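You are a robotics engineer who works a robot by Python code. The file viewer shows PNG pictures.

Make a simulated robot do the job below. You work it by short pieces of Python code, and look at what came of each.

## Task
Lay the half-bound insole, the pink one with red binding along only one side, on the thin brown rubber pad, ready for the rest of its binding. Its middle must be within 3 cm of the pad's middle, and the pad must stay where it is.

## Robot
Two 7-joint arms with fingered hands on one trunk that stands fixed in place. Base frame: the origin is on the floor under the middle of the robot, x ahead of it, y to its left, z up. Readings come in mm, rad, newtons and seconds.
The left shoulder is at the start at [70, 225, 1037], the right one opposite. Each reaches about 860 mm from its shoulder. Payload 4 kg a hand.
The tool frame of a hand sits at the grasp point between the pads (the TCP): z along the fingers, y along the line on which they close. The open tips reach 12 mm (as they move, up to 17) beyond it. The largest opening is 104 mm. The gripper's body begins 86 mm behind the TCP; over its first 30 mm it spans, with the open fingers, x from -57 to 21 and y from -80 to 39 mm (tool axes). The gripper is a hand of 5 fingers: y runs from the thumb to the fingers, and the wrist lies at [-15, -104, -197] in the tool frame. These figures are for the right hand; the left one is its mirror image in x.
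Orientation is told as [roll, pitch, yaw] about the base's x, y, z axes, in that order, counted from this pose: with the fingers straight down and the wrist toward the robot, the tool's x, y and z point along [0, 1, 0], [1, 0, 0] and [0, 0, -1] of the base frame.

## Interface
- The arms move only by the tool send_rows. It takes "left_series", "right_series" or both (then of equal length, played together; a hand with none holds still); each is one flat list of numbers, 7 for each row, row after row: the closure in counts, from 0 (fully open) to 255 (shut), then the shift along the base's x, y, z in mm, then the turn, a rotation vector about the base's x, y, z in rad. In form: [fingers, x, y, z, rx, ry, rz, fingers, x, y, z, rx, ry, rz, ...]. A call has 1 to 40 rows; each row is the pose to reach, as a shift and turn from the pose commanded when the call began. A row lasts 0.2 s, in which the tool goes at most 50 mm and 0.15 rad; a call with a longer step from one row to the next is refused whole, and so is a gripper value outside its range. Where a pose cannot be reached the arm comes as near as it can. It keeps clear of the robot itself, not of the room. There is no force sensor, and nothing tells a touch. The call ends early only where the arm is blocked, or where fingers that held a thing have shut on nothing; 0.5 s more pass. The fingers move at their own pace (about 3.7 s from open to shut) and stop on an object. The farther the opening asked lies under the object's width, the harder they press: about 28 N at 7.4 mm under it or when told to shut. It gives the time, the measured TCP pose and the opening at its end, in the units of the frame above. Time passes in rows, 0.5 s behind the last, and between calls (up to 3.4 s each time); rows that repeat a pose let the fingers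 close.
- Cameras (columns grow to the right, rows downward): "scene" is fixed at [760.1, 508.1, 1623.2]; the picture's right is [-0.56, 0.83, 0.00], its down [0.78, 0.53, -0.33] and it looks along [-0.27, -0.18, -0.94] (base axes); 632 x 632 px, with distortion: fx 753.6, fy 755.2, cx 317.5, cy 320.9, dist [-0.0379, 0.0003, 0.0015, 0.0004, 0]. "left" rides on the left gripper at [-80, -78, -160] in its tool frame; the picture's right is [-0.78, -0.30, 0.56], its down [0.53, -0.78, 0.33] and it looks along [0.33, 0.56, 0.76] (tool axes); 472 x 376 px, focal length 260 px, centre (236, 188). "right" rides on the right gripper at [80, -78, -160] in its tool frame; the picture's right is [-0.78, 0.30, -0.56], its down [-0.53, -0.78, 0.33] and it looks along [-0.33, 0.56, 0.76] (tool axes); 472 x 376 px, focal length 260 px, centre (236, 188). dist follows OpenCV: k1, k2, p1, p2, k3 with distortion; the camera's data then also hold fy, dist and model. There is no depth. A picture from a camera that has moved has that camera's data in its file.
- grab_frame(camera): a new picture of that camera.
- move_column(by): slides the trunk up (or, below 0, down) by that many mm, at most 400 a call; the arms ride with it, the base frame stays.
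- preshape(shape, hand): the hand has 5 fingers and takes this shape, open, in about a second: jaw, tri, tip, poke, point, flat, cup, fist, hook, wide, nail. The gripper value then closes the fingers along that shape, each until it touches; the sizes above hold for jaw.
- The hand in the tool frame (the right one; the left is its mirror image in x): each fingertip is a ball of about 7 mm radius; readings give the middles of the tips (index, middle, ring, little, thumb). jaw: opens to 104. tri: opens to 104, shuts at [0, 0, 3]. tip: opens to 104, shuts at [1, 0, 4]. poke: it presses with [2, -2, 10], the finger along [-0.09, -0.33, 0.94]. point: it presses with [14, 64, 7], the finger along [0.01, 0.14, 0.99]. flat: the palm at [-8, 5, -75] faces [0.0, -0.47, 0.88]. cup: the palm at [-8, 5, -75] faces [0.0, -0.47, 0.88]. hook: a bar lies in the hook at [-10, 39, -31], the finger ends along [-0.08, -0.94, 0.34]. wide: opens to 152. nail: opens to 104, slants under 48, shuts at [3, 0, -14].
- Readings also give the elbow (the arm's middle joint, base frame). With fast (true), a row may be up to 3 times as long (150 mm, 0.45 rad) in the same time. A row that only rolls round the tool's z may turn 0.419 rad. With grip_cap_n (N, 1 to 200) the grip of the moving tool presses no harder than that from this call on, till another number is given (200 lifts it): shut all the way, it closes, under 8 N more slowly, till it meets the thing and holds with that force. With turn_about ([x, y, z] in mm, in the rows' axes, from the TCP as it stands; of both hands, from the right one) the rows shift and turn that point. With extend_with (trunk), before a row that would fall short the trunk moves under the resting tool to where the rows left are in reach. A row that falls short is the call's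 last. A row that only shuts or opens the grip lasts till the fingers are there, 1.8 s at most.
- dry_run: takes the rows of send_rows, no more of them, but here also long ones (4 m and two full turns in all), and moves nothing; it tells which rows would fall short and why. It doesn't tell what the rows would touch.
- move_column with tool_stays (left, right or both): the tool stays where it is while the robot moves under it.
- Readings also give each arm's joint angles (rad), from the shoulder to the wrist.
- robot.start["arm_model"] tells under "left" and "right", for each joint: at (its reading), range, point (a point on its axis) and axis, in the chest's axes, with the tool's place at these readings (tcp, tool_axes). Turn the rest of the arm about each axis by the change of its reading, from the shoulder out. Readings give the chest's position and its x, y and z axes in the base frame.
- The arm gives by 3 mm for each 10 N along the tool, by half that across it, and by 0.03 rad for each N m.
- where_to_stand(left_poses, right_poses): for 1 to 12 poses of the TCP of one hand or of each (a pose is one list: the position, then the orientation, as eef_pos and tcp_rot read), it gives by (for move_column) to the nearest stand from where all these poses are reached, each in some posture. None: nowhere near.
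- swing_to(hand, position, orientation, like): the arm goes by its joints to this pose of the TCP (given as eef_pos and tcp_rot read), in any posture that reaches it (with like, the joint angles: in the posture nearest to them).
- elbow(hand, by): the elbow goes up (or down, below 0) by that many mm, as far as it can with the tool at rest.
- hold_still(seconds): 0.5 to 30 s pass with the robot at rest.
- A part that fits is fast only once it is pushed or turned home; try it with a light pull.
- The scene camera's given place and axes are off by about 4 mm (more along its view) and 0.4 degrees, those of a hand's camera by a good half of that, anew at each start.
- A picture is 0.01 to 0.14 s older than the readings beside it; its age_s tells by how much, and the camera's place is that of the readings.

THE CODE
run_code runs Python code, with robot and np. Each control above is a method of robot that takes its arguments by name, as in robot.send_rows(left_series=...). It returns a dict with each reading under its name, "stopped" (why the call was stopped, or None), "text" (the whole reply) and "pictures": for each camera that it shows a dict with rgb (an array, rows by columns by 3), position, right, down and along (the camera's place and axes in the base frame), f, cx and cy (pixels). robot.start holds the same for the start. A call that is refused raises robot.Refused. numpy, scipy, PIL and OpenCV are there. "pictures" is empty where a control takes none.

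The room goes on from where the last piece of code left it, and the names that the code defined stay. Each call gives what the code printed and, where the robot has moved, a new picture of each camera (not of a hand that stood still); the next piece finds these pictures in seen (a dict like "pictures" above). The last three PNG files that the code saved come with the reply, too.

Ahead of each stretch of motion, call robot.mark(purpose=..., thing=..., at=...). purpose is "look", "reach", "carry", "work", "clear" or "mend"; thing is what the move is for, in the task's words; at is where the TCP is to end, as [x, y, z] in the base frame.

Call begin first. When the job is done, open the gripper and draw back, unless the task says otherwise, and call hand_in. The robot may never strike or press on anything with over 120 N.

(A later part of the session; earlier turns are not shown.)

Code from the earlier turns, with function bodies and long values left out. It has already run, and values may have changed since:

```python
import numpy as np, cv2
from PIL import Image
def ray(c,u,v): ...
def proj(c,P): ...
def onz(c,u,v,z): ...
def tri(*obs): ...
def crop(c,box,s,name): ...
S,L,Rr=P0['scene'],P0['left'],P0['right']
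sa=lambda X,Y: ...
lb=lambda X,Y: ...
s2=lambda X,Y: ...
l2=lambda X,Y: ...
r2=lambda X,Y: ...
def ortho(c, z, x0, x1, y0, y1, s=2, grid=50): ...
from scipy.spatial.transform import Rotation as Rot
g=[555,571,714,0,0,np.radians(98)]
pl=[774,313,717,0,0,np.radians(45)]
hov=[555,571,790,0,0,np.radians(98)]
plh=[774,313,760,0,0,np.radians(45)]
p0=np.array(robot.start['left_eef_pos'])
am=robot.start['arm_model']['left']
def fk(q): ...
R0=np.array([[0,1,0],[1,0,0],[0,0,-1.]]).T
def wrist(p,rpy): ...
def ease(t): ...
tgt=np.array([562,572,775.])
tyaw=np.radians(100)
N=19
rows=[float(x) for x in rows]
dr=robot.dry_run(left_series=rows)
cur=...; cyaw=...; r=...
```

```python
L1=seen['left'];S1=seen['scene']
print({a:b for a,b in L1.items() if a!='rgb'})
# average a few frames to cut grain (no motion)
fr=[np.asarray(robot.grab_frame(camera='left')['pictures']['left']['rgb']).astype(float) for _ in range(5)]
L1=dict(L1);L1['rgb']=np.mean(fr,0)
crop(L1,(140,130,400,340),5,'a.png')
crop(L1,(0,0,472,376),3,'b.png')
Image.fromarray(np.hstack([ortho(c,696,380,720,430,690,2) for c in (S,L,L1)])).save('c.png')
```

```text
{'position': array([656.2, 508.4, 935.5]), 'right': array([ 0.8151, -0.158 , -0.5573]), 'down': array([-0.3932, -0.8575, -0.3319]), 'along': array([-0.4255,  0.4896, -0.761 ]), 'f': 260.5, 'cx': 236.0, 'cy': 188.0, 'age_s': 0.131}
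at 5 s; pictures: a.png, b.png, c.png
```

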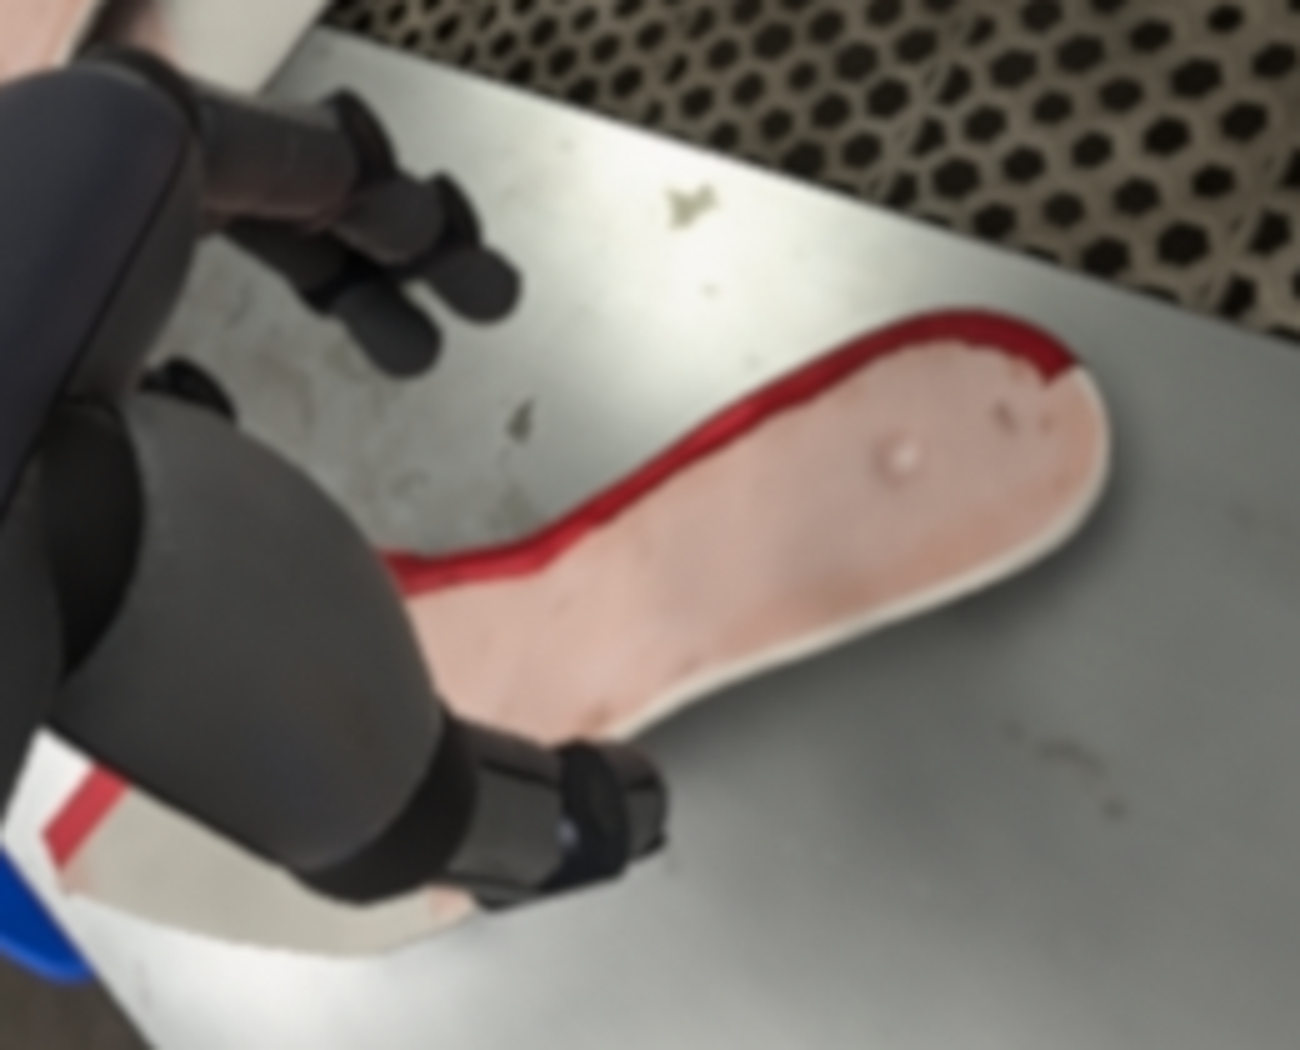

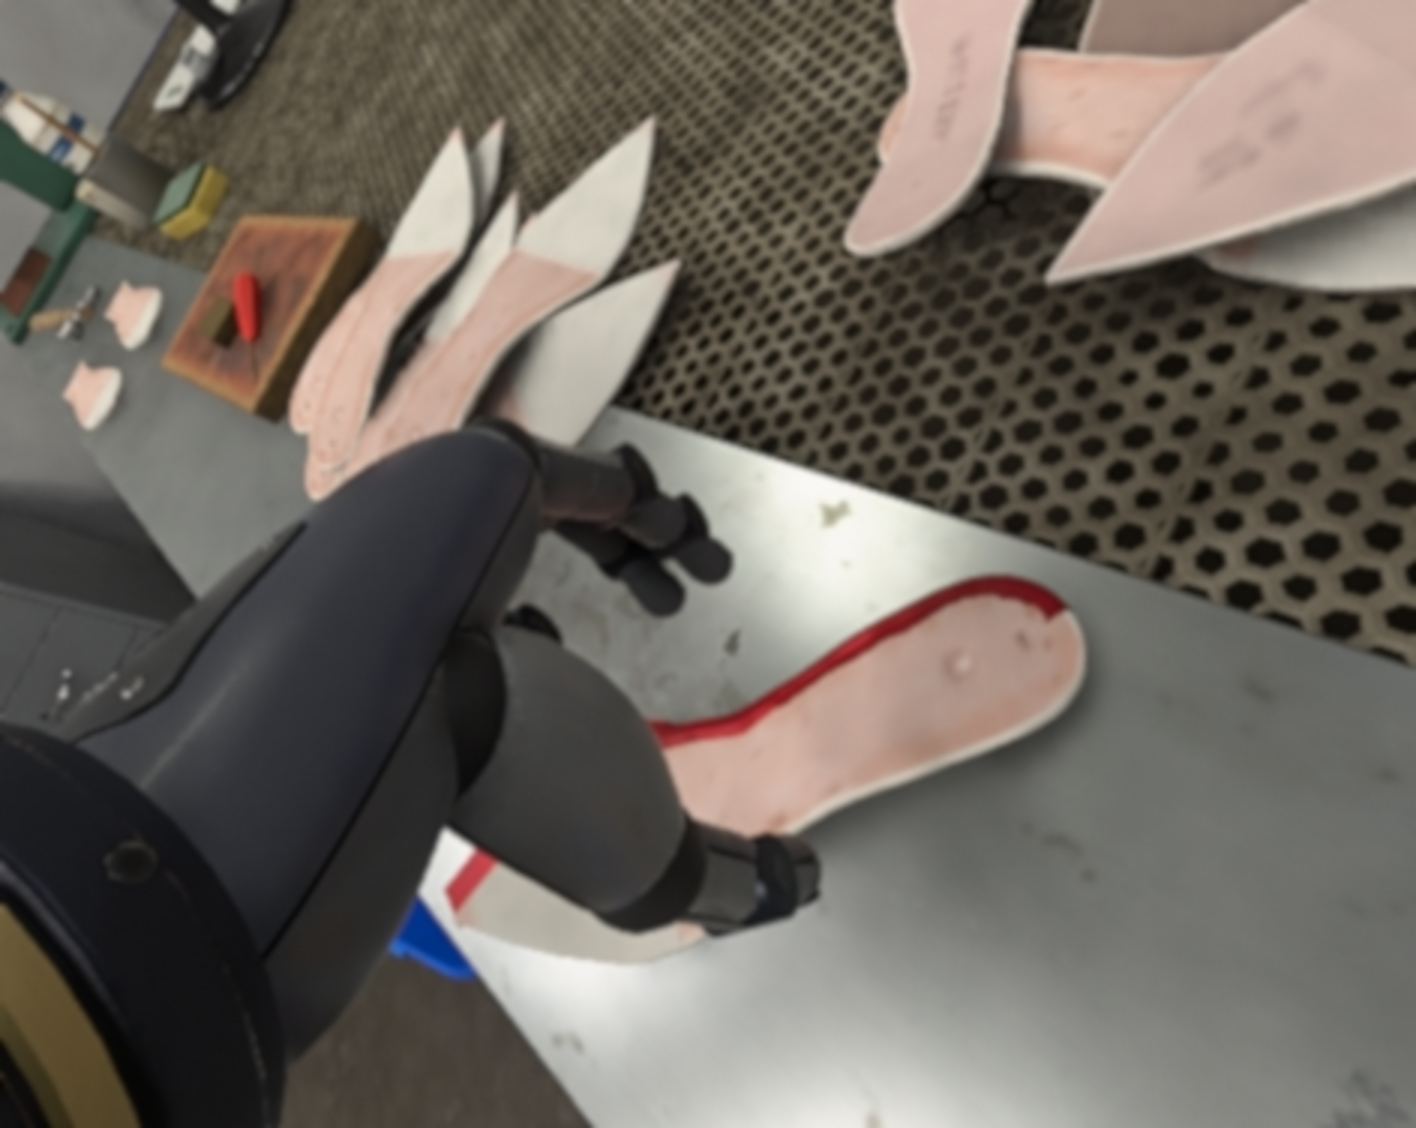

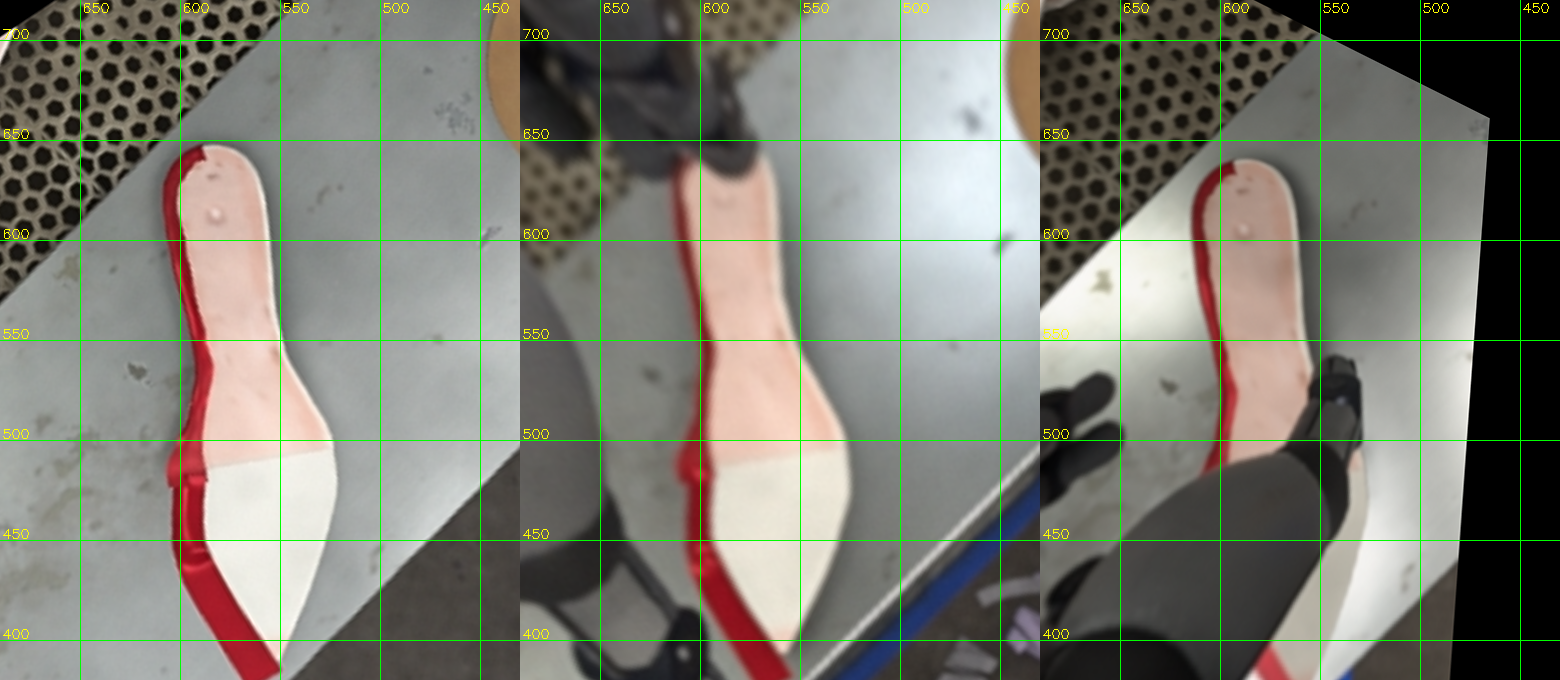

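```python
from scipy.optimize import least_squares
la=lambda X,Y:(L1,140+X/5,130+Y/5)
l3=lambda X,Y:(L1,X/3,Y/3)
obs={'tape in':(sa(585,84),lb(668,1022),la(60,870)),'tape out':(sa(659,87),lb(627,1100),la(42,835)),
'seam free':(sa(285,385),lb(548,510),la(435,920)),'seam red':(sa(515,487),lb(366,660)),
'spot':(sa(279,600),lb(376,380),la(597,718)),'dimple':(sa(238,907),lb(220,238),la(901,457)),
'heel tape':(sa(195,1022),la(1048,386)),'heel spot':(sa(200,980),la(1005,415)),'heel end':(sa(188,1052),la(1080,362)),
'notch':(sa(398,655),lb(295,470),la(541,572)),
'stain1':(sa(540,730),lb(208,561),la(521,425)),'stain2':(sa(555,988),lb(70,460),la(690,205)),'stain3':(sa(315,158),lb(750,675),l3(568,1043)),
'stain4':(s2(774,837),lb(662,215),l3(873,1120)),'stain5':(s2(695,883),l2(590,303)),'stain6':(s2(603,777),l2(692,263)),
'stain7':(sa(478,935),la(711,290)),'stain8':(sa(25,818),la(1072,753)),
'scr1':(s2(352,1045),l2(604,102)),'scr2':(s2(306,1048),l2(616,80))}
def adj(c,d):
    A=np.stack([c['right'],c['down'],c['along']],1)
    B=A@Rot.from_rotvec(d[3:6]).as_matrix()
    o=dict(c);o['position']=np.array(c['position'])+A@d[:3];o['right'],o['down'],o['along']=B.T
    return o
keys=list(obs)
Rt=Rot.from_euler('xyz',r['left_tcp_rot']).as_matrix()@R0
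tips=np.array(r['left_eef_pos'])+np.array(r['left_fingertips'])@Rt.T
print('tips proj (crop px)',((proj(L1,tips)-[140,130])*5).round())
tipobs=np.array([la(485,287)[1:],la(405,343)[1:]])
def res(x):
    ds,dl,zt=x[:6],x[6:12],x[12];P=x[13:].reshape(-1,3)
    cams={id(S):adj(S,ds),id(L):adj(L,dl),id(L1):adj(L1,dl)}
    out=[ds/np.array([3,3,5,.005,.005,.005]),dl/np.array([2,2,3,.003,.003,.003])]
    for k,p in zip(keys,P):
        for c,u,v in obs[k]: out.append((proj(cams[id(c)],p)[0]-[u,v])/.7)
        if k.startswith('stain'): out.append([(p[2]-zt)/.2])
    out.append((proj(cams[id(L1)],tips[:2])-tipobs).ravel()/1.2)
    return np.concatenate(out)
x0=np.r_[np.zeros(12),695,np.concatenate([tri(*obs[k])[0] for k in keys])]
so=least_squares(res,x0,loss='soft_l1',x_scale='jac')
ds,dl,zt=so.x[:6],so.x[6:12],so.x[12]
print(ds.round(4),dl.round(4),zt,np.sqrt(np.linalg.inv(so.jac.T@so.jac)[12,12]),np.sqrt(np.mean(so.fun**2)))
for k,p in zip(keys,so.x[13:].reshape(-1,3)):print(k,p.round(1))
Sa,La,L1a=adj(S,ds),adj(L,dl),adj(L1,dl)
Image.fromarray(np.vstack([np.hstack([ortho(c,z,480,660,510,630,3.5,20) for c in (Sa,La,L1a)]) for z in (707,713)])).save('c.png')
```

```text
tips proj (crop px) [[482. 291.]
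 [399. 350.]
 [105. 593.]
 [-18. 645.]
 [606. 818.]]
[ 1.4898 -1.0215  0.8791  0.0044  0.0048  0.0027] [-5.6030e-01  6.2580e-01 -3.0234e+00 -7.0000e-04  6.0000e-04 -2.4000e-03] 700.731912468748 1.5081040060336484 0.6578553741891204
tape in [379.3 552.4 702.5]
tape out [369.  567.7 700.2]
seam free [490.8 527.4 704.6]
seam red [481.1 587.9 703.8]
spot [540.3 553.2 714.7]
dimple [607.9 582.  711.5]
heel tape [634.4 588.  703.5]
heel spot [626.7 583.4 710. ]
heel end [640.8 590.3 703. ]
notch [533.4 584.2 711.7]
stain1 [528.7 622.3 700.7]
stain2 [580.  655.4 700.7]
stain3 [434.9 504.  700.7]
stain4 [543.9 473.4 700.7]
stain5 [595.1 447.7 700.7]
stain6 [571.2 362.8 700.7]
stain7 [579.4 633.9 700.7]
stain8 [616.3 530.  700.7]
scr1 [789.8 332.4 705.6]
scr2 [806.5 310.5 704. ]
at 5 s; pictures: c.png
```

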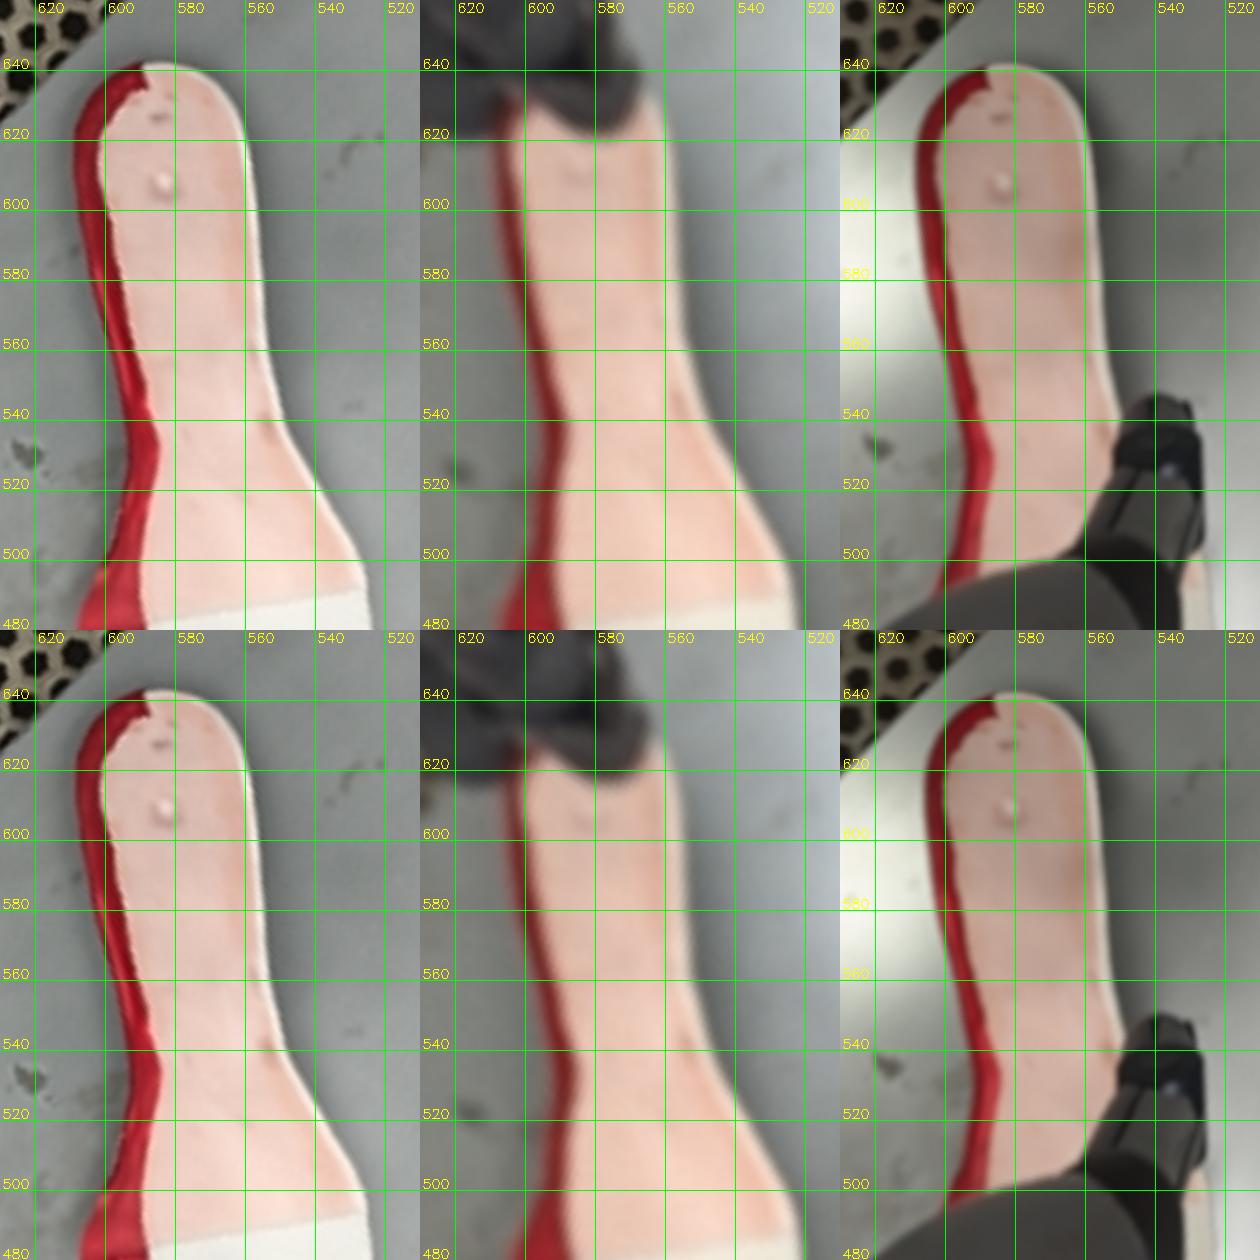

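```python
def line(tgt,yaw,N,g0,g1=None,**kw):
    global cur,cyaw
    g1=g0 if g1 is None else g1
    tgt=np.array(tgt,float);rows=[]
    for i in range(1,N+1):
        s=ease(i/N);rows+=[round(g0+(g1-g0)*s),*((tgt-cur)*s),0,0,(yaw-cyaw)*s]
    rows=[float(x) for x in rows]
    dr=robot.dry_run(left_series=rows)
    if 'every row is in reach' not in dr['text']:
        print(dr['text']);return None
    r=robot.send_rows(left_series=rows,**kw);cur=tgt;cyaw=yaw
    show(r);return r
def show(r):
    for k in r:
        if k.startswith('left') or k in('stopped','time','chest position'):print(k,r[k])
robot.mark(purpose="reach",thing="half-bound insole",at=[552,574,713.5])
r=line([552,574,713.3],cyaw,7,90)
c=robot.grab_frame(camera='left')['pictures']['left'];crop(c,(120,60,440,376),4,'a.png')
```

```text
left hand would fall short: row 6, 7 (row 6: joint 1, 2 at its end (1 is at the shoulder); short by 9.0 mm and 0.0 rad; another posture of the arm reaches the last pose; with extend_with the robot looks for a place from which the rows are in reach)
left fingertips at the last pose, as now bent (base frame): [[554.0, 615.0, 709.0], [536.0, 612.0, 709.0], [529.0, 562.0, 768.0], [517.0, 559.0, 775.0], [559.0, 532.0, 710.0]]
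at 5 s; pictures: scene, a.png
```

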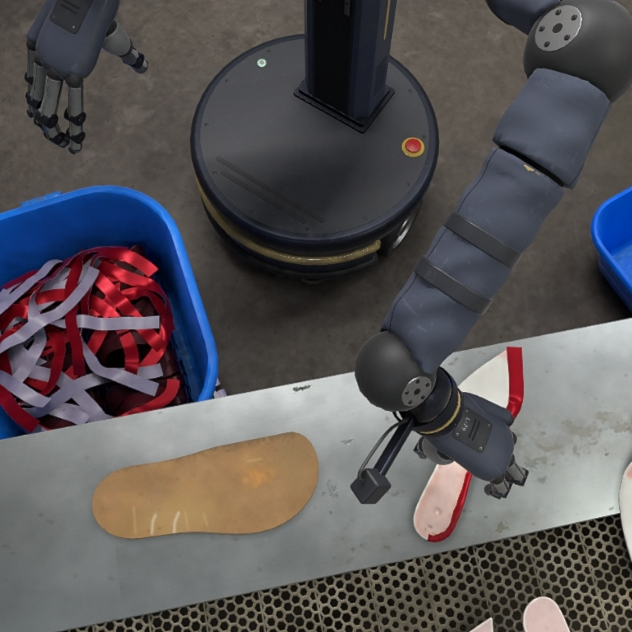

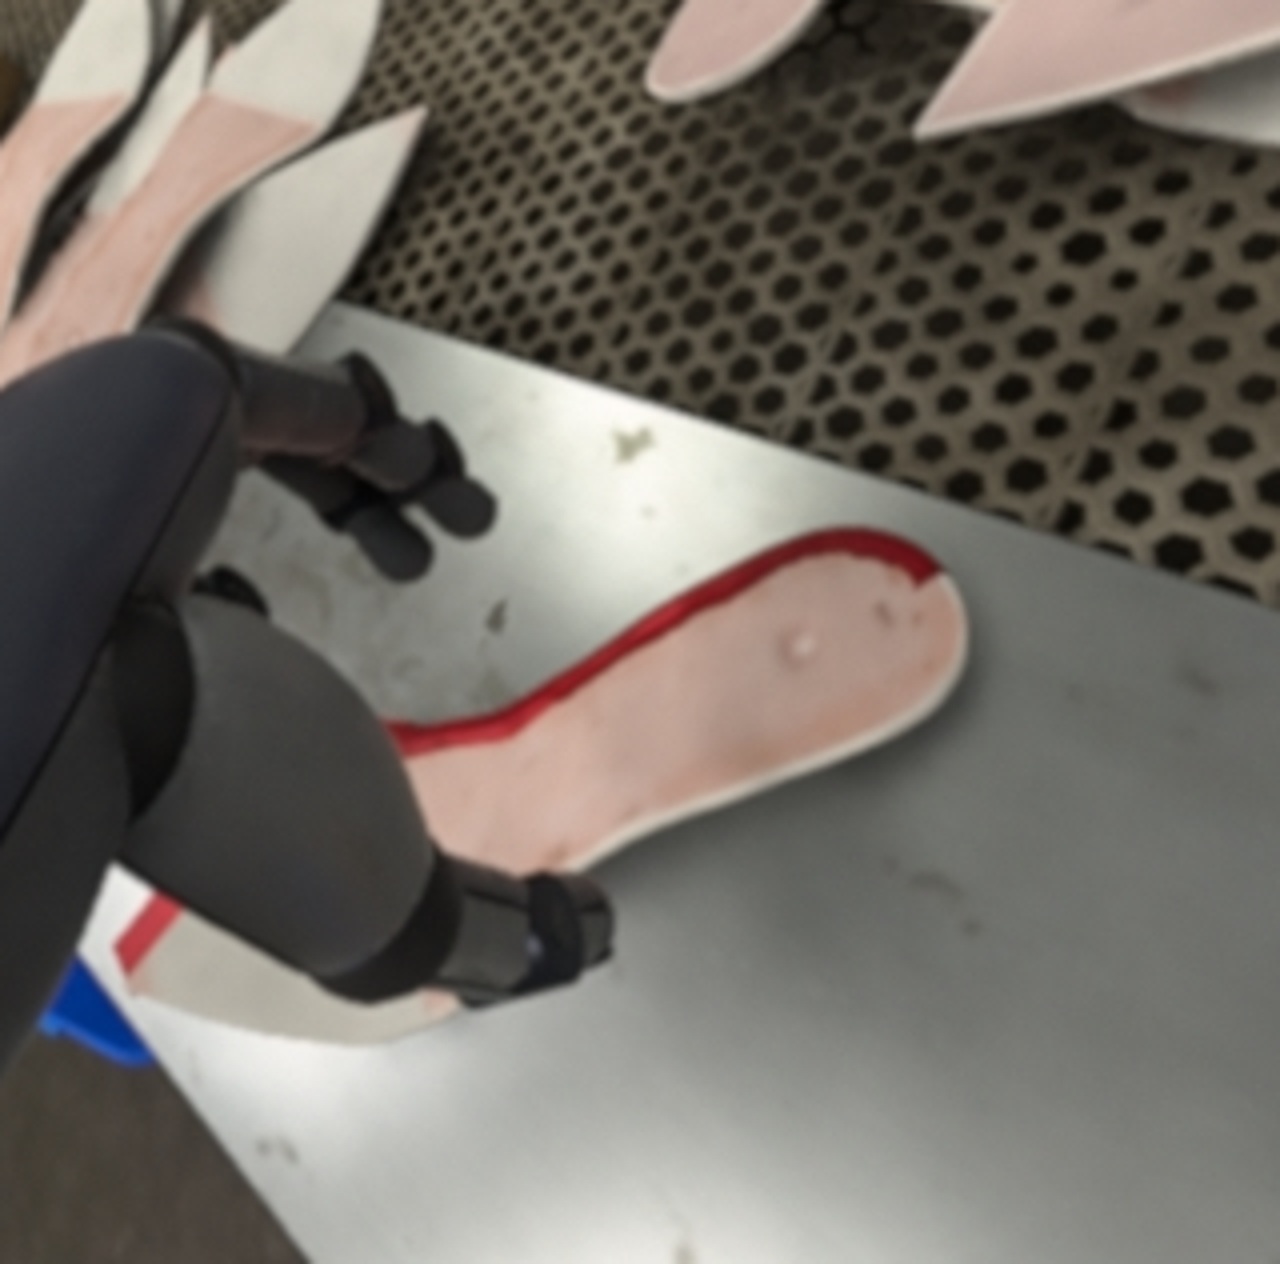

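```python
def dry(poses,g=90):
    rows=[]
    for q in poses: rows+=[g,*(np.array(q[:3])-cur),0,0,np.radians(q[3])-cyaw]
    return robot.dry_run(left_series=[float(x) for x in rows])['text'].split('\n')[0]
print(dry([[620,510,770,86],[700,400,770,63],[770,313,760,45],[770,313,717,45]]))
qn=np.array([-1.168,2.309,0.553,1.175,1.503,-1.3,2.046]);ch=np.array([0,0,1037.])
Ta=np.array(am['tool_axes']).T
print(fk(qn)[0]+ch)
rng=np.array(am['range'])
def ik(p,yaw,q0,q1=None,ch=ch):
    Rt=Rot.from_euler('z',yaw).as_matrix()
    def f(q):
        t,Rm,_=fk(q)
        o=np.r_[t+ch-p,200*Rot.from_matrix(Rm@Rt.T).as_rotvec()]
        return np.r_[o,100*(q[0]-q1)] if q1 is not None else np.r_[o,.01*(q-q0)]
    s=least_squares(f,np.clip(q0,rng[:,0]+.01,rng[:,1]-.01),bounds=(rng[:,0],rng[:,1]));return s.x,s.cost
hp=np.array([[-9,41,4],[9,41,4],[0,-42,3],[-80,-78,-160],[58,39,-60]])
for q1 in (0.7,.8,.9,1.0,1.1,1.3,1.5,1.7):
    q,c=ik(np.array([556,573,775.]),np.radians(100),np.array([q1,.7,-1.2,1.2,.5,-1.6,1.8]),q1)
    path=[fk(qn+(q-qn)*s) for s in np.linspace(0,1,21)]
    T=np.array([p[0]+ch for p in path]);low=min((p[0]+ch+hp@(p[1]@Ta).T)[:,2].min() for p in path)
    print(q.round(2),round(c,2),'elbow',(fk(q)[2][3]+ch).round(),'mid',T[10].round(),'dev',np.linalg.norm(T-T[0],axis=1).max().round(),'low',low.round())
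```

```text
left hand would fall short: row 2, 3, 4 (row 2: joint 1, 2 at its end (1 is at the shoulder); short by 126.0 mm and 0.367 rad; another posture of the arm reaches the last pose; with extend_with the robot looks for a place from which the rows are in reach)
[562.34248531 571.05770231 775.37044909]
[ 0.76  0.56  0.    1.23 -0.25 -1.91  1.26] 23.91 elbow [277. 401. 849.] mid [319. 820. 819.] dev 351.0 low 714.0
[ 0.8   0.7  -0.23  1.2   0.   -1.93  1.41] 0.0 elbow [267. 433. 873.] mid [317. 812. 817.] dev 346.0 low 714.0
[ 0.9   0.86 -0.58  1.2   0.34 -1.89  1.62] 0.0 elbow [255. 469. 912.] mid [316. 800. 814.] dev 338.0 low 713.0
[ 1.    0.94 -0.8   1.2   0.52 -1.85  1.71] 0.0 elbow [251. 483. 937.] mid [312. 796. 810.] dev 338.0 low 709.0
[ 1.1   0.98 -1.    1.2   0.64 -1.81  1.78] 0.0 elbow [250. 490. 958.] mid [307. 793. 804.] dev 340.0 low 704.0
[ 1.3   1.03 -1.34  1.2   0.83 -1.73  1.87] 0.0 elbow [251. 498. 992.] mid [296. 789. 790.] dev 347.0 low 689.0
[ 1.5   1.04 -1.67  1.2   0.99 -1.64  1.94] 0.0 elbow [ 254.  499. 1022.] mid [284. 782. 768.] dev 354.0 low 668.0
[ 1.7   1.01 -2.01  1.2   1.15 -1.54  2.  ] 0.0 elbow [ 261.  494. 1053.] mid [274. 769. 736.] dev 359.0 low 640.0
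at 5 s; pictures: scene
```

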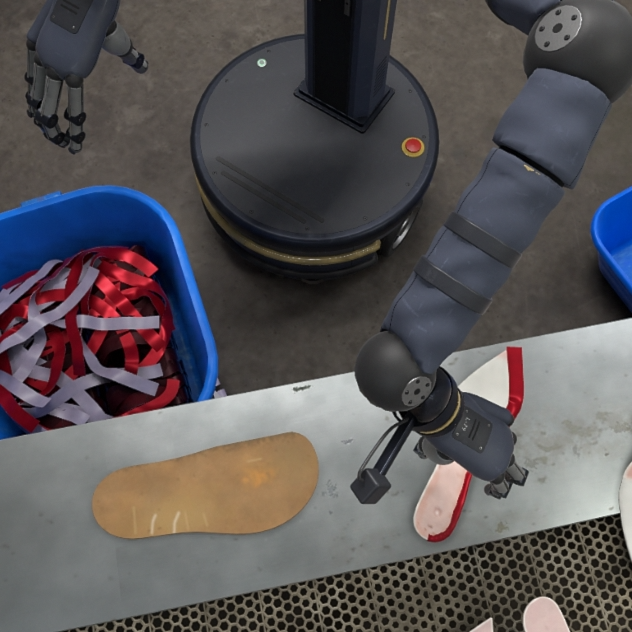

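```python
import time
t0=time.time()
# trunk lowered by D is the same as all heights raised by D
for D in (30,40,50):
    print('D',D,dry([[552,574,713+D,100]])[:110])
D=45
for vx,vy,vyaw in ((480,590,45),(460,590,45),(440,590,45),(420,590,45),(400,590,45),(440,540,45),(400,540,45),(470,570,20),(440,570,20)):
    o=[]
    for vz in (750,780,810):
        t=dry([[552,574,713+D,100],[552,574,750+D,100],[vx,vy,vz+D,vyaw],[770,313,750+D,45],[770,313,717+D,45]])
        o.append('OK' if 'every' in t else t[28:75])
    print(vx,vy,vyaw,o)
print(time.time()-t0)
```

```text
D 30 every row is in reach
D 40 every row is in reach
D 50 every row is in reach
480 590 45 ['row 4, 5 (row 4: joint 1, 2 at its end (1 is at', 'row 4, 5 (row 4: joint 1, 2 at its end (1 is at', 'row 4, 5 (row 4: joint 1, 2 at its end (1 is at']
460 590 45 ['row 4, 5 (row 4: joint 1, 2 at its end (1 is at', 'row 4, 5 (row 4: joint 1, 2 at its end (1 is at', 'OK']
440 590 45 ['OK', 'row 4, 5 (row 4: joint 1, 2 at its end (1 is at', 'row 4, 5 (row 4: joint 1, 2 at its end (1 is at']
420 590 45 ['OK', 'OK', 'row 4, 5 (row 4: joint 1, 2 at its end (1 is at']
400 590 45 ['row 4, 5 (row 4: joint 1, 2 at its end (1 is at', 'OK', 'OK']
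440 540 45 ['OK', 'row 4, 5 (row 4: joint 1, 2 at its end (1 is at', 'row 4, 5 (row 4: joint 1, 2 at its end (1 is at']
400 540 45 ['OK', 'OK', 'row 4, 5 (row 4: joint 1, 2 at its end (1 is at']
470 570 20 ['row 4, 5 (row 4: joint 1, 2 at its end (1 is at', 'row 4, 5 (row 4: joint 1, 2 at its end (1 is at', 'row 4, 5 (row 4: joint 1, 2 at its end (1 is at']
440 570 20 ['row 4, 5 (row 4: joint 1, 2 at its end (1 is at', 'row 4, 5 (row 4: joint 1, 2 at its end (1 is at', 'row 4, 5 (row 4: joint 1, 2 at its end (1 is at']
7.313422441482544
at 5 s; pictures: scene
```

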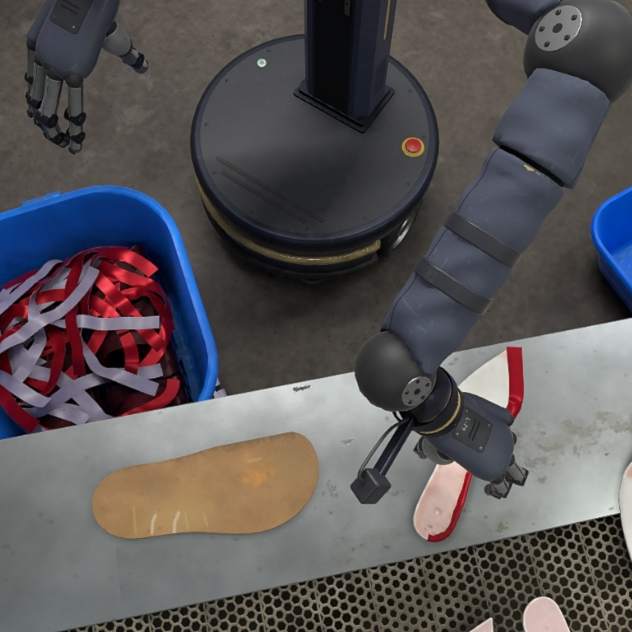

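```python
t0=time.time()
print('carry detour, D=30')
D=30
for vyaw in (45,70):
  for vy in (500,540,580):
    print(vyaw,vy,[ (vx,''.join('Y' if 'every' in dry([[552,574,713+D,100],[552,574,740+D,100],[vx,vy,vz+D,vyaw],[770,313,745+D,45],[770,313,717+D,45]]) else '-' for vz in (735,745,760))) for vx in (460,430,400,370,340)])
print('before the grasp, D=0')
for vyaw in (45,70,100):
  for vy in (500,540,580):
    print(vyaw,vy,[ (vx,''.join('Y' if 'every' in dry([[vx,vy,vz,vyaw],[552,574,755,100],[552,574,713,100],[552,574,745,100],[770,313,745,45],[770,313,717,45]]) else '-' for vz in (750,765,780))) for vx in (460,430,400,370,340)])
print(time.time()-t0)
```

```text
carry detour, D=30
45 500 [(460, '---'), (430, '---'), (400, '---'), (370, '---'), (340, '---')]
45 540 [(460, '---'), (430, '---'), (400, '---'), (370, '---'), (340, '---')]
45 580 [(460, '---'), (430, '---'), (400, '---'), (370, '---'), (340, '---')]
70 500 [(460, '---'), (430, '---'), (400, '---'), (370, '---'), (340, '---')]
70 540 [(460, '---'), (430, '---'), (400, '---'), (370, '---'), (340, '---')]
70 580 [(460, '---'), (430, '---'), (400, '---'), (370, '---'), (340, '---')]
before the grasp, D=0
45 500 [(460, '---'), (430, 'Y-Y'), (400, '-YY'), (370, 'Y-Y'), (340, 'YYY')]
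45 540 [(460, '---'), (430, 'Y--'), (400, '-YY'), (370, 'YYY'), (340, '--Y')]
45 580 [(460, '---'), (430, 'YYY'), (400, 'Y-Y'), (370, 'YYY'), (340, 'YYY')]
70 500 [(460, '---'), (430, '---'), (400, '---'), (370, 'YY-'), (340, 'YYY')]
70 540 [(460, '---'), (430, '---'), (400, 'Y-Y'), (370, 'Y-Y'), (340, 'YYY')]
70 580 [(460, '---'), (430, '---'), (400, 'YYY'), (370, 'YYY'), (340, '--Y')]
100 500 [(460, '---'), (430, '---'), (400, '---'), (370, '---'), (340, '---')]
100 540 [(460, '---'), (430, '---'), (400, '---'), (370, '---'), (340, 'YY-')]
100 580 [(460, '---'), (430, '---'), (400, '---'), (370, '--Y'), (340, '---')]
71.89911484718323
at 5 s; pictures: scene
```

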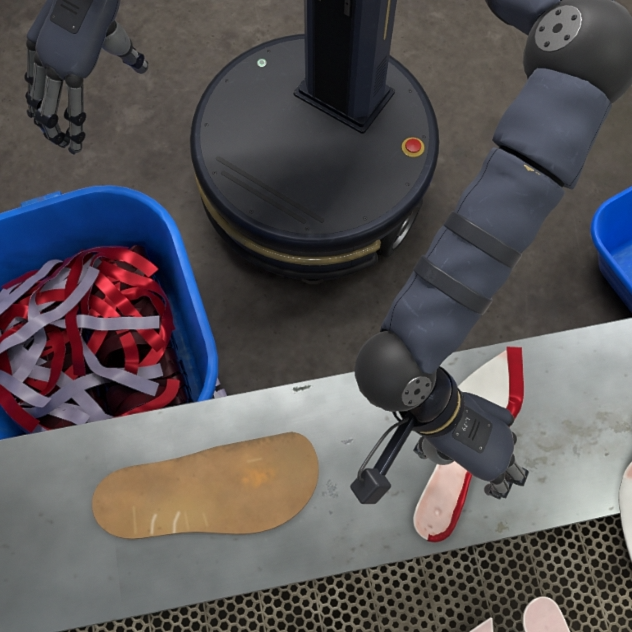

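```python
robot.mark(purpose="mend",thing="half-bound insole",at=[405,580,768])
r=line([405,580,768],np.radians(57),10,90)
def rows_for(way,g=90):
    rows=[];p=cur.copy();y=cyaw
    for q,N in way:
        t=np.array(q[:3],float);ty=np.radians(q[3])
        for i in range(1,N+1):
            s=ease(i/N);rows+=[g,*(p+(t-p)*s-cur),0,0,y+(ty-y)*s-cyaw]
        p,y=t,ty
    return [float(x) for x in rows]
def ok(rows): return 'every row is in reach' in robot.dry_run(left_series=rows)['text']
for N in (9,11,13):
    print(N,[ok(rows_for([([552,574,z,100],N),([552,574,713,100],4),([552,574,745,100],3),([770,313,745,45],14),([770,313,717,45],3)])) for z in (745,750,755,760,765)])
```

```text
stopped None
time 7.6
left_eef_pos [404.9, 580.8, 768.4]
left_tcp_rot [0.002, -0.005, 0.994]
left_opening 69.3
left_shape tri
left_fingertips [[-9.2, 41.3, 4.4], [8.9, 40.7, 4.1], [24.8, -6.8, -54.6], [37.5, -8.4, -62.4], [0.4, -41.9, 3.0]]
left_joint angles [-0.524, 1.194, 0.565, 1.965, 0.674, -1.442, 1.169]
left_elbow [30.7, 536.6, 930.0]
left joints allow a turn about the tool's z of [1.92, -1.92]
chest position [1.1, 0.9, 1035.4]
9 [True, True, True, True, True]
11 [True, True, True, True, True]
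13 [True, True, True, True, True]
at 8 s; pictures: scene, left
```

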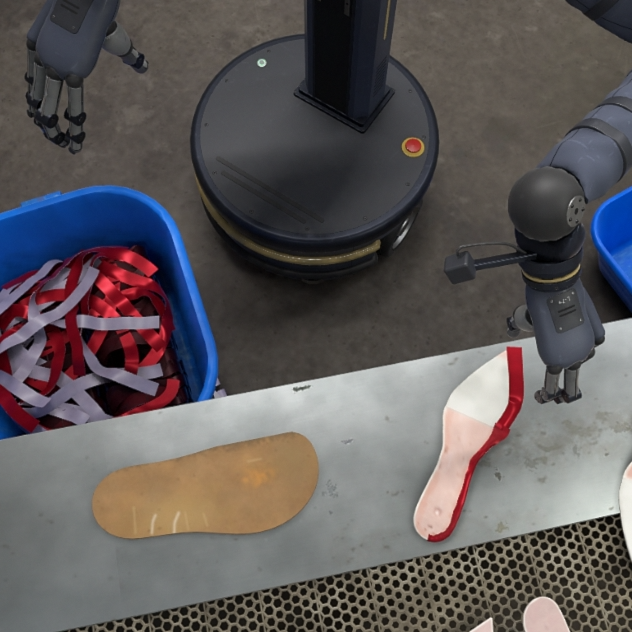

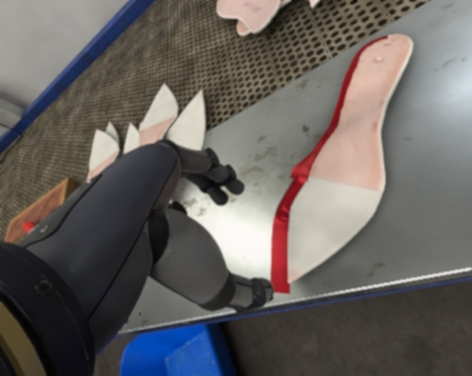

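```python
L2=dict(seen['left'])
L2['rgb']=np.mean([np.asarray(robot.grab_frame(camera='left')['pictures']['left']['rgb']).astype(float) for _ in range(5)],0)
crop(L2,(220,10,472,310),4,'a.png')
L2a=adj(L2,dl)
for k,p in zip(keys,so.x[13:].reshape(-1,3)):print(k,((proj(L2a,p)[0]-[220,10])*4).round())
Image.fromarray(np.vstack([np.hstack([ortho(c,z,480,660,510,670,3,20) for c in (Sa,L2a,L1a)]) for z in (700.5,712)])).save('c.png')
```

```text
tape in [ 276. 1129.]
tape out [ 204. 1127.]
seam free [641. 719.]
seam red [362. 663.]
spot [621. 455.]
dimple [636. 187.]
heel tape [668. 116.]
heel spot [670. 123.]
heel end [671.  95.]
notch [474. 461.]
stain1 [342. 468.]
stain2 [332. 289.]
stain3 [ 629. 1029.]
stain4 [1116.  572.]
stain5 [1486.  333.]
stain6 [2659.  635.]
stain7 [397. 299.]
stain8 [919. 197.]
scr1 [ 4654. -1492.]
scr2 [ 5739. -1942.]
at 8 s; pictures: a.png, c.png
```

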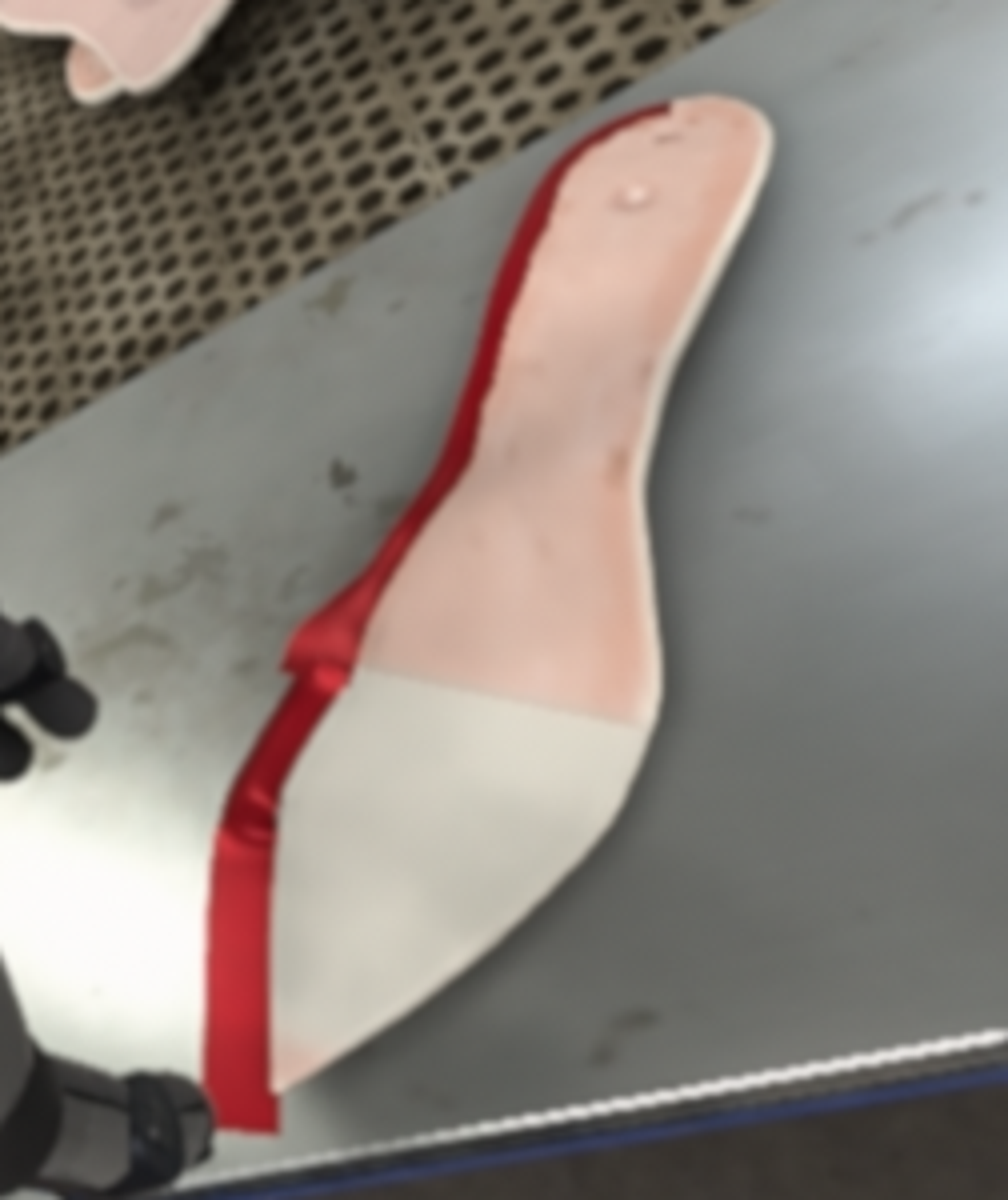

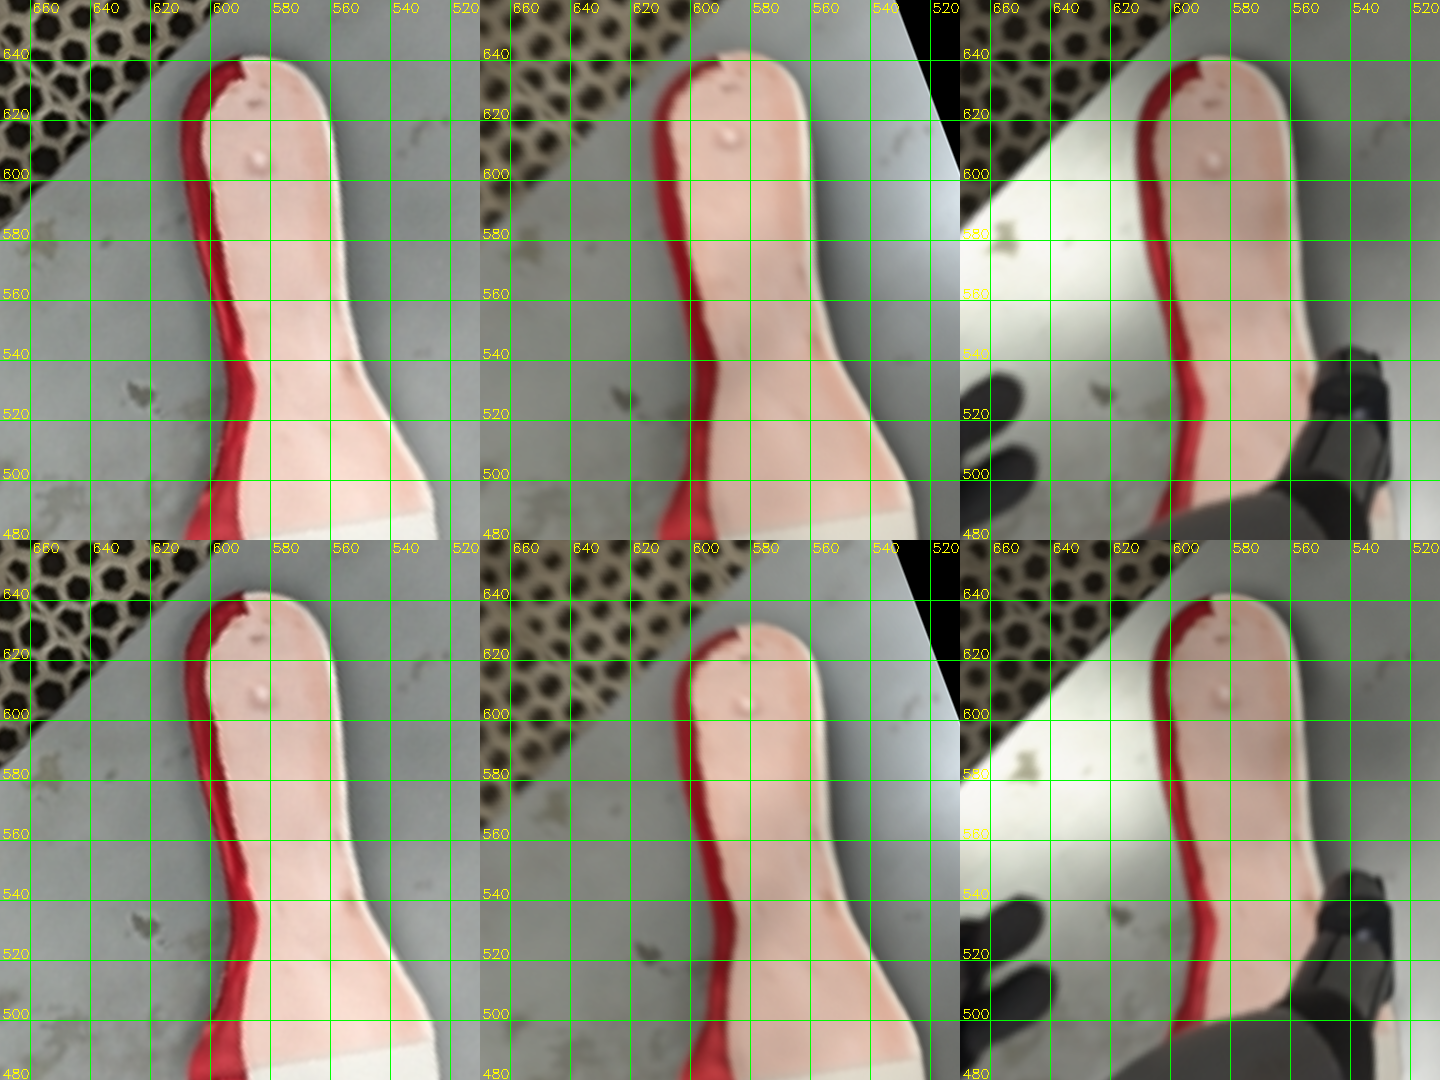

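```python
G=np.array([552,574,713.]);gy=np.radians(100)
zs=[768,767,765,763,760,757,754,751,748,744,738,730,722,716,713]
rows=[]
for i,z in enumerate(zs,1):
    s=ease(min(1,i/11))
    rows+=[90,*((G-cur)[:2]*s),z-cur[2],0,0,(gy-cyaw)*s]
rows=[float(x) for x in rows]
ext=[]
for q in ([552,574,745,100],[770,313,745,45],[770,313,717,45]): ext+=[90,*(np.array(q[:3])-cur),0,0,np.radians(q[3])-cyaw]
good=ok(rows+[float(x) for x in ext]);print(good)
if good:
    robot.mark(purpose="reach",thing="half-bound insole",at=G.tolist())
    r=robot.send_rows(left_series=rows);cur=G.copy();cyaw=gy;show(r)
    c=robot.grab_frame(camera='left')['pictures']['left'];crop(c,(120,60,440,376),4,'a.png')
```

```text
True
stopped None
time 11.0
left_eef_pos [552.4, 573.5, 713.3]
left_tcp_rot [0.004, 0.003, 1.741]
left_opening 69.3
left_shape tri
left_fingertips [[-9.2, 41.3, 4.4], [8.9, 40.7, 4.1], [24.8, -6.8, -54.6], [37.5, -8.4, -62.4], [0.4, -41.9, 3.0]]
left_joint angles [0.775, 0.812, -0.508, 1.161, 0.279, -1.792, 1.639]
left_elbow [245.3, 459.3, 882.3]
left joints allow a turn about the tool's z of [2.618, -0.698]
chest position [1.2, 0.7, 1035.3]
at 11 s; pictures: scene, left, a.png
```

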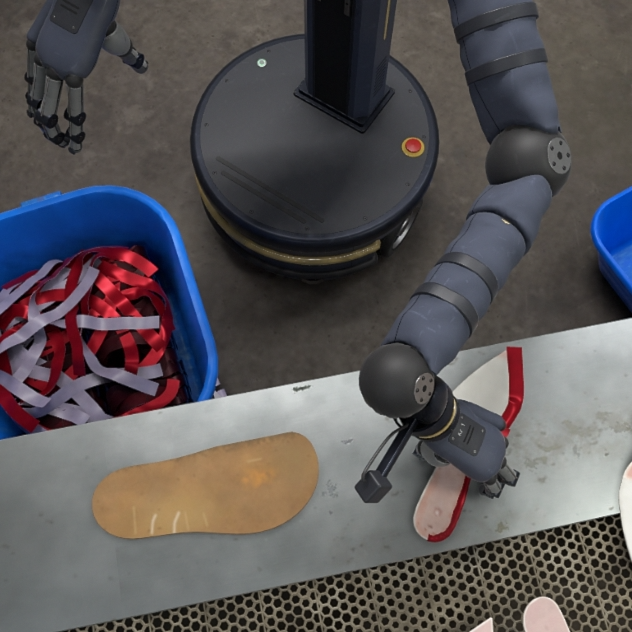

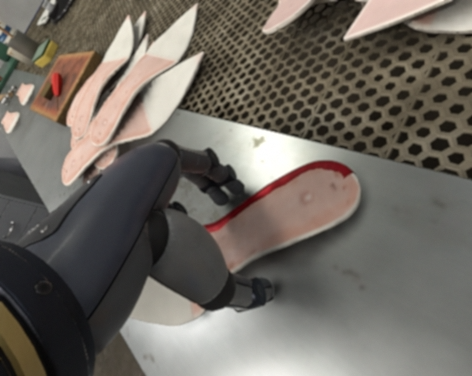

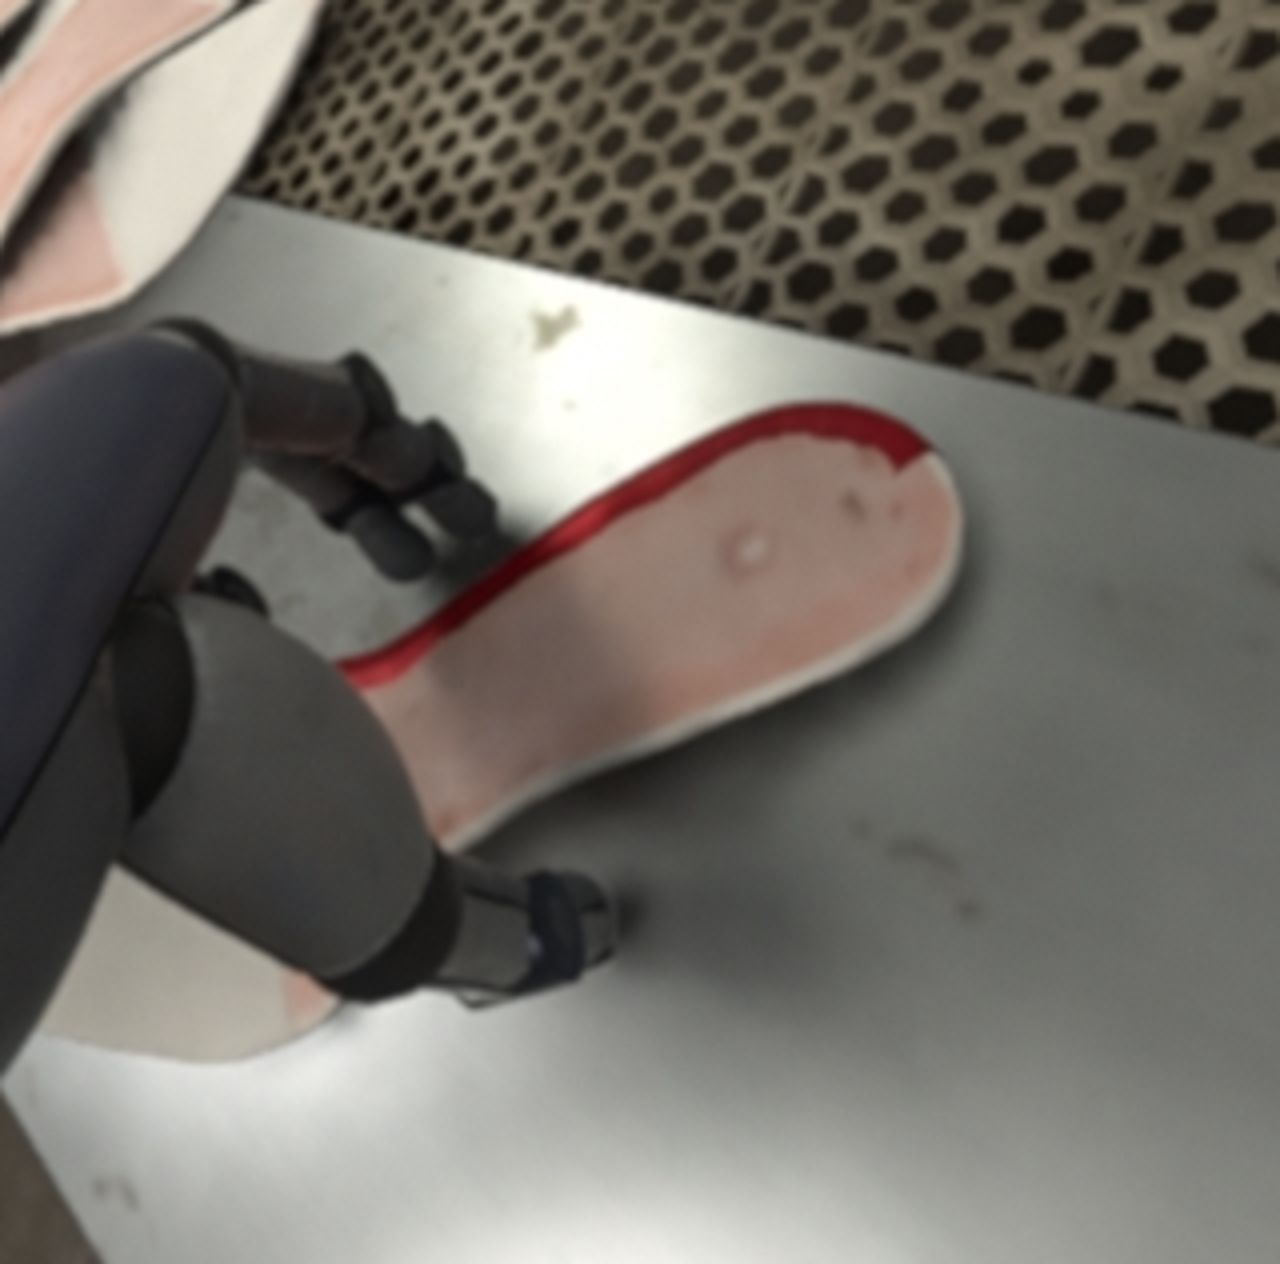

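```python
L3=seen['left']
robot.mark(purpose="reach",thing="half-bound insole",at=G.tolist())
r=robot.send_rows(left_series=[200,0,0,0,0,0,0],grip_cap_n=10);show(r)
c=robot.grab_frame(camera='left')['pictures']['left'];crop(c,(120,60,440,376),4,'a.png')
```

```text
stopped None
time 12.5
left_eef_pos [552.4, 574.0, 713.3]
left_tcp_rot [0.002, 0.003, 1.741]
left_opening 31.2
left_shape tri
left_fingertips [[-7.4, 20.2, 4.3], [8.7, 16.4, 2.2], [24.9, -6.9, -61.4], [35.9, -8.3, -66.5], [0.1, -24.3, 1.5]]
left_joint angles [0.775, 0.812, -0.506, 1.159, 0.279, -1.791, 1.639]
left_elbow [245.3, 459.3, 882.3]
left joints allow a turn about the tool's z of [2.618, -0.698]
chest position [1.2, 0.8, 1035.3]
at 13 s; pictures: scene, left, a.png
```

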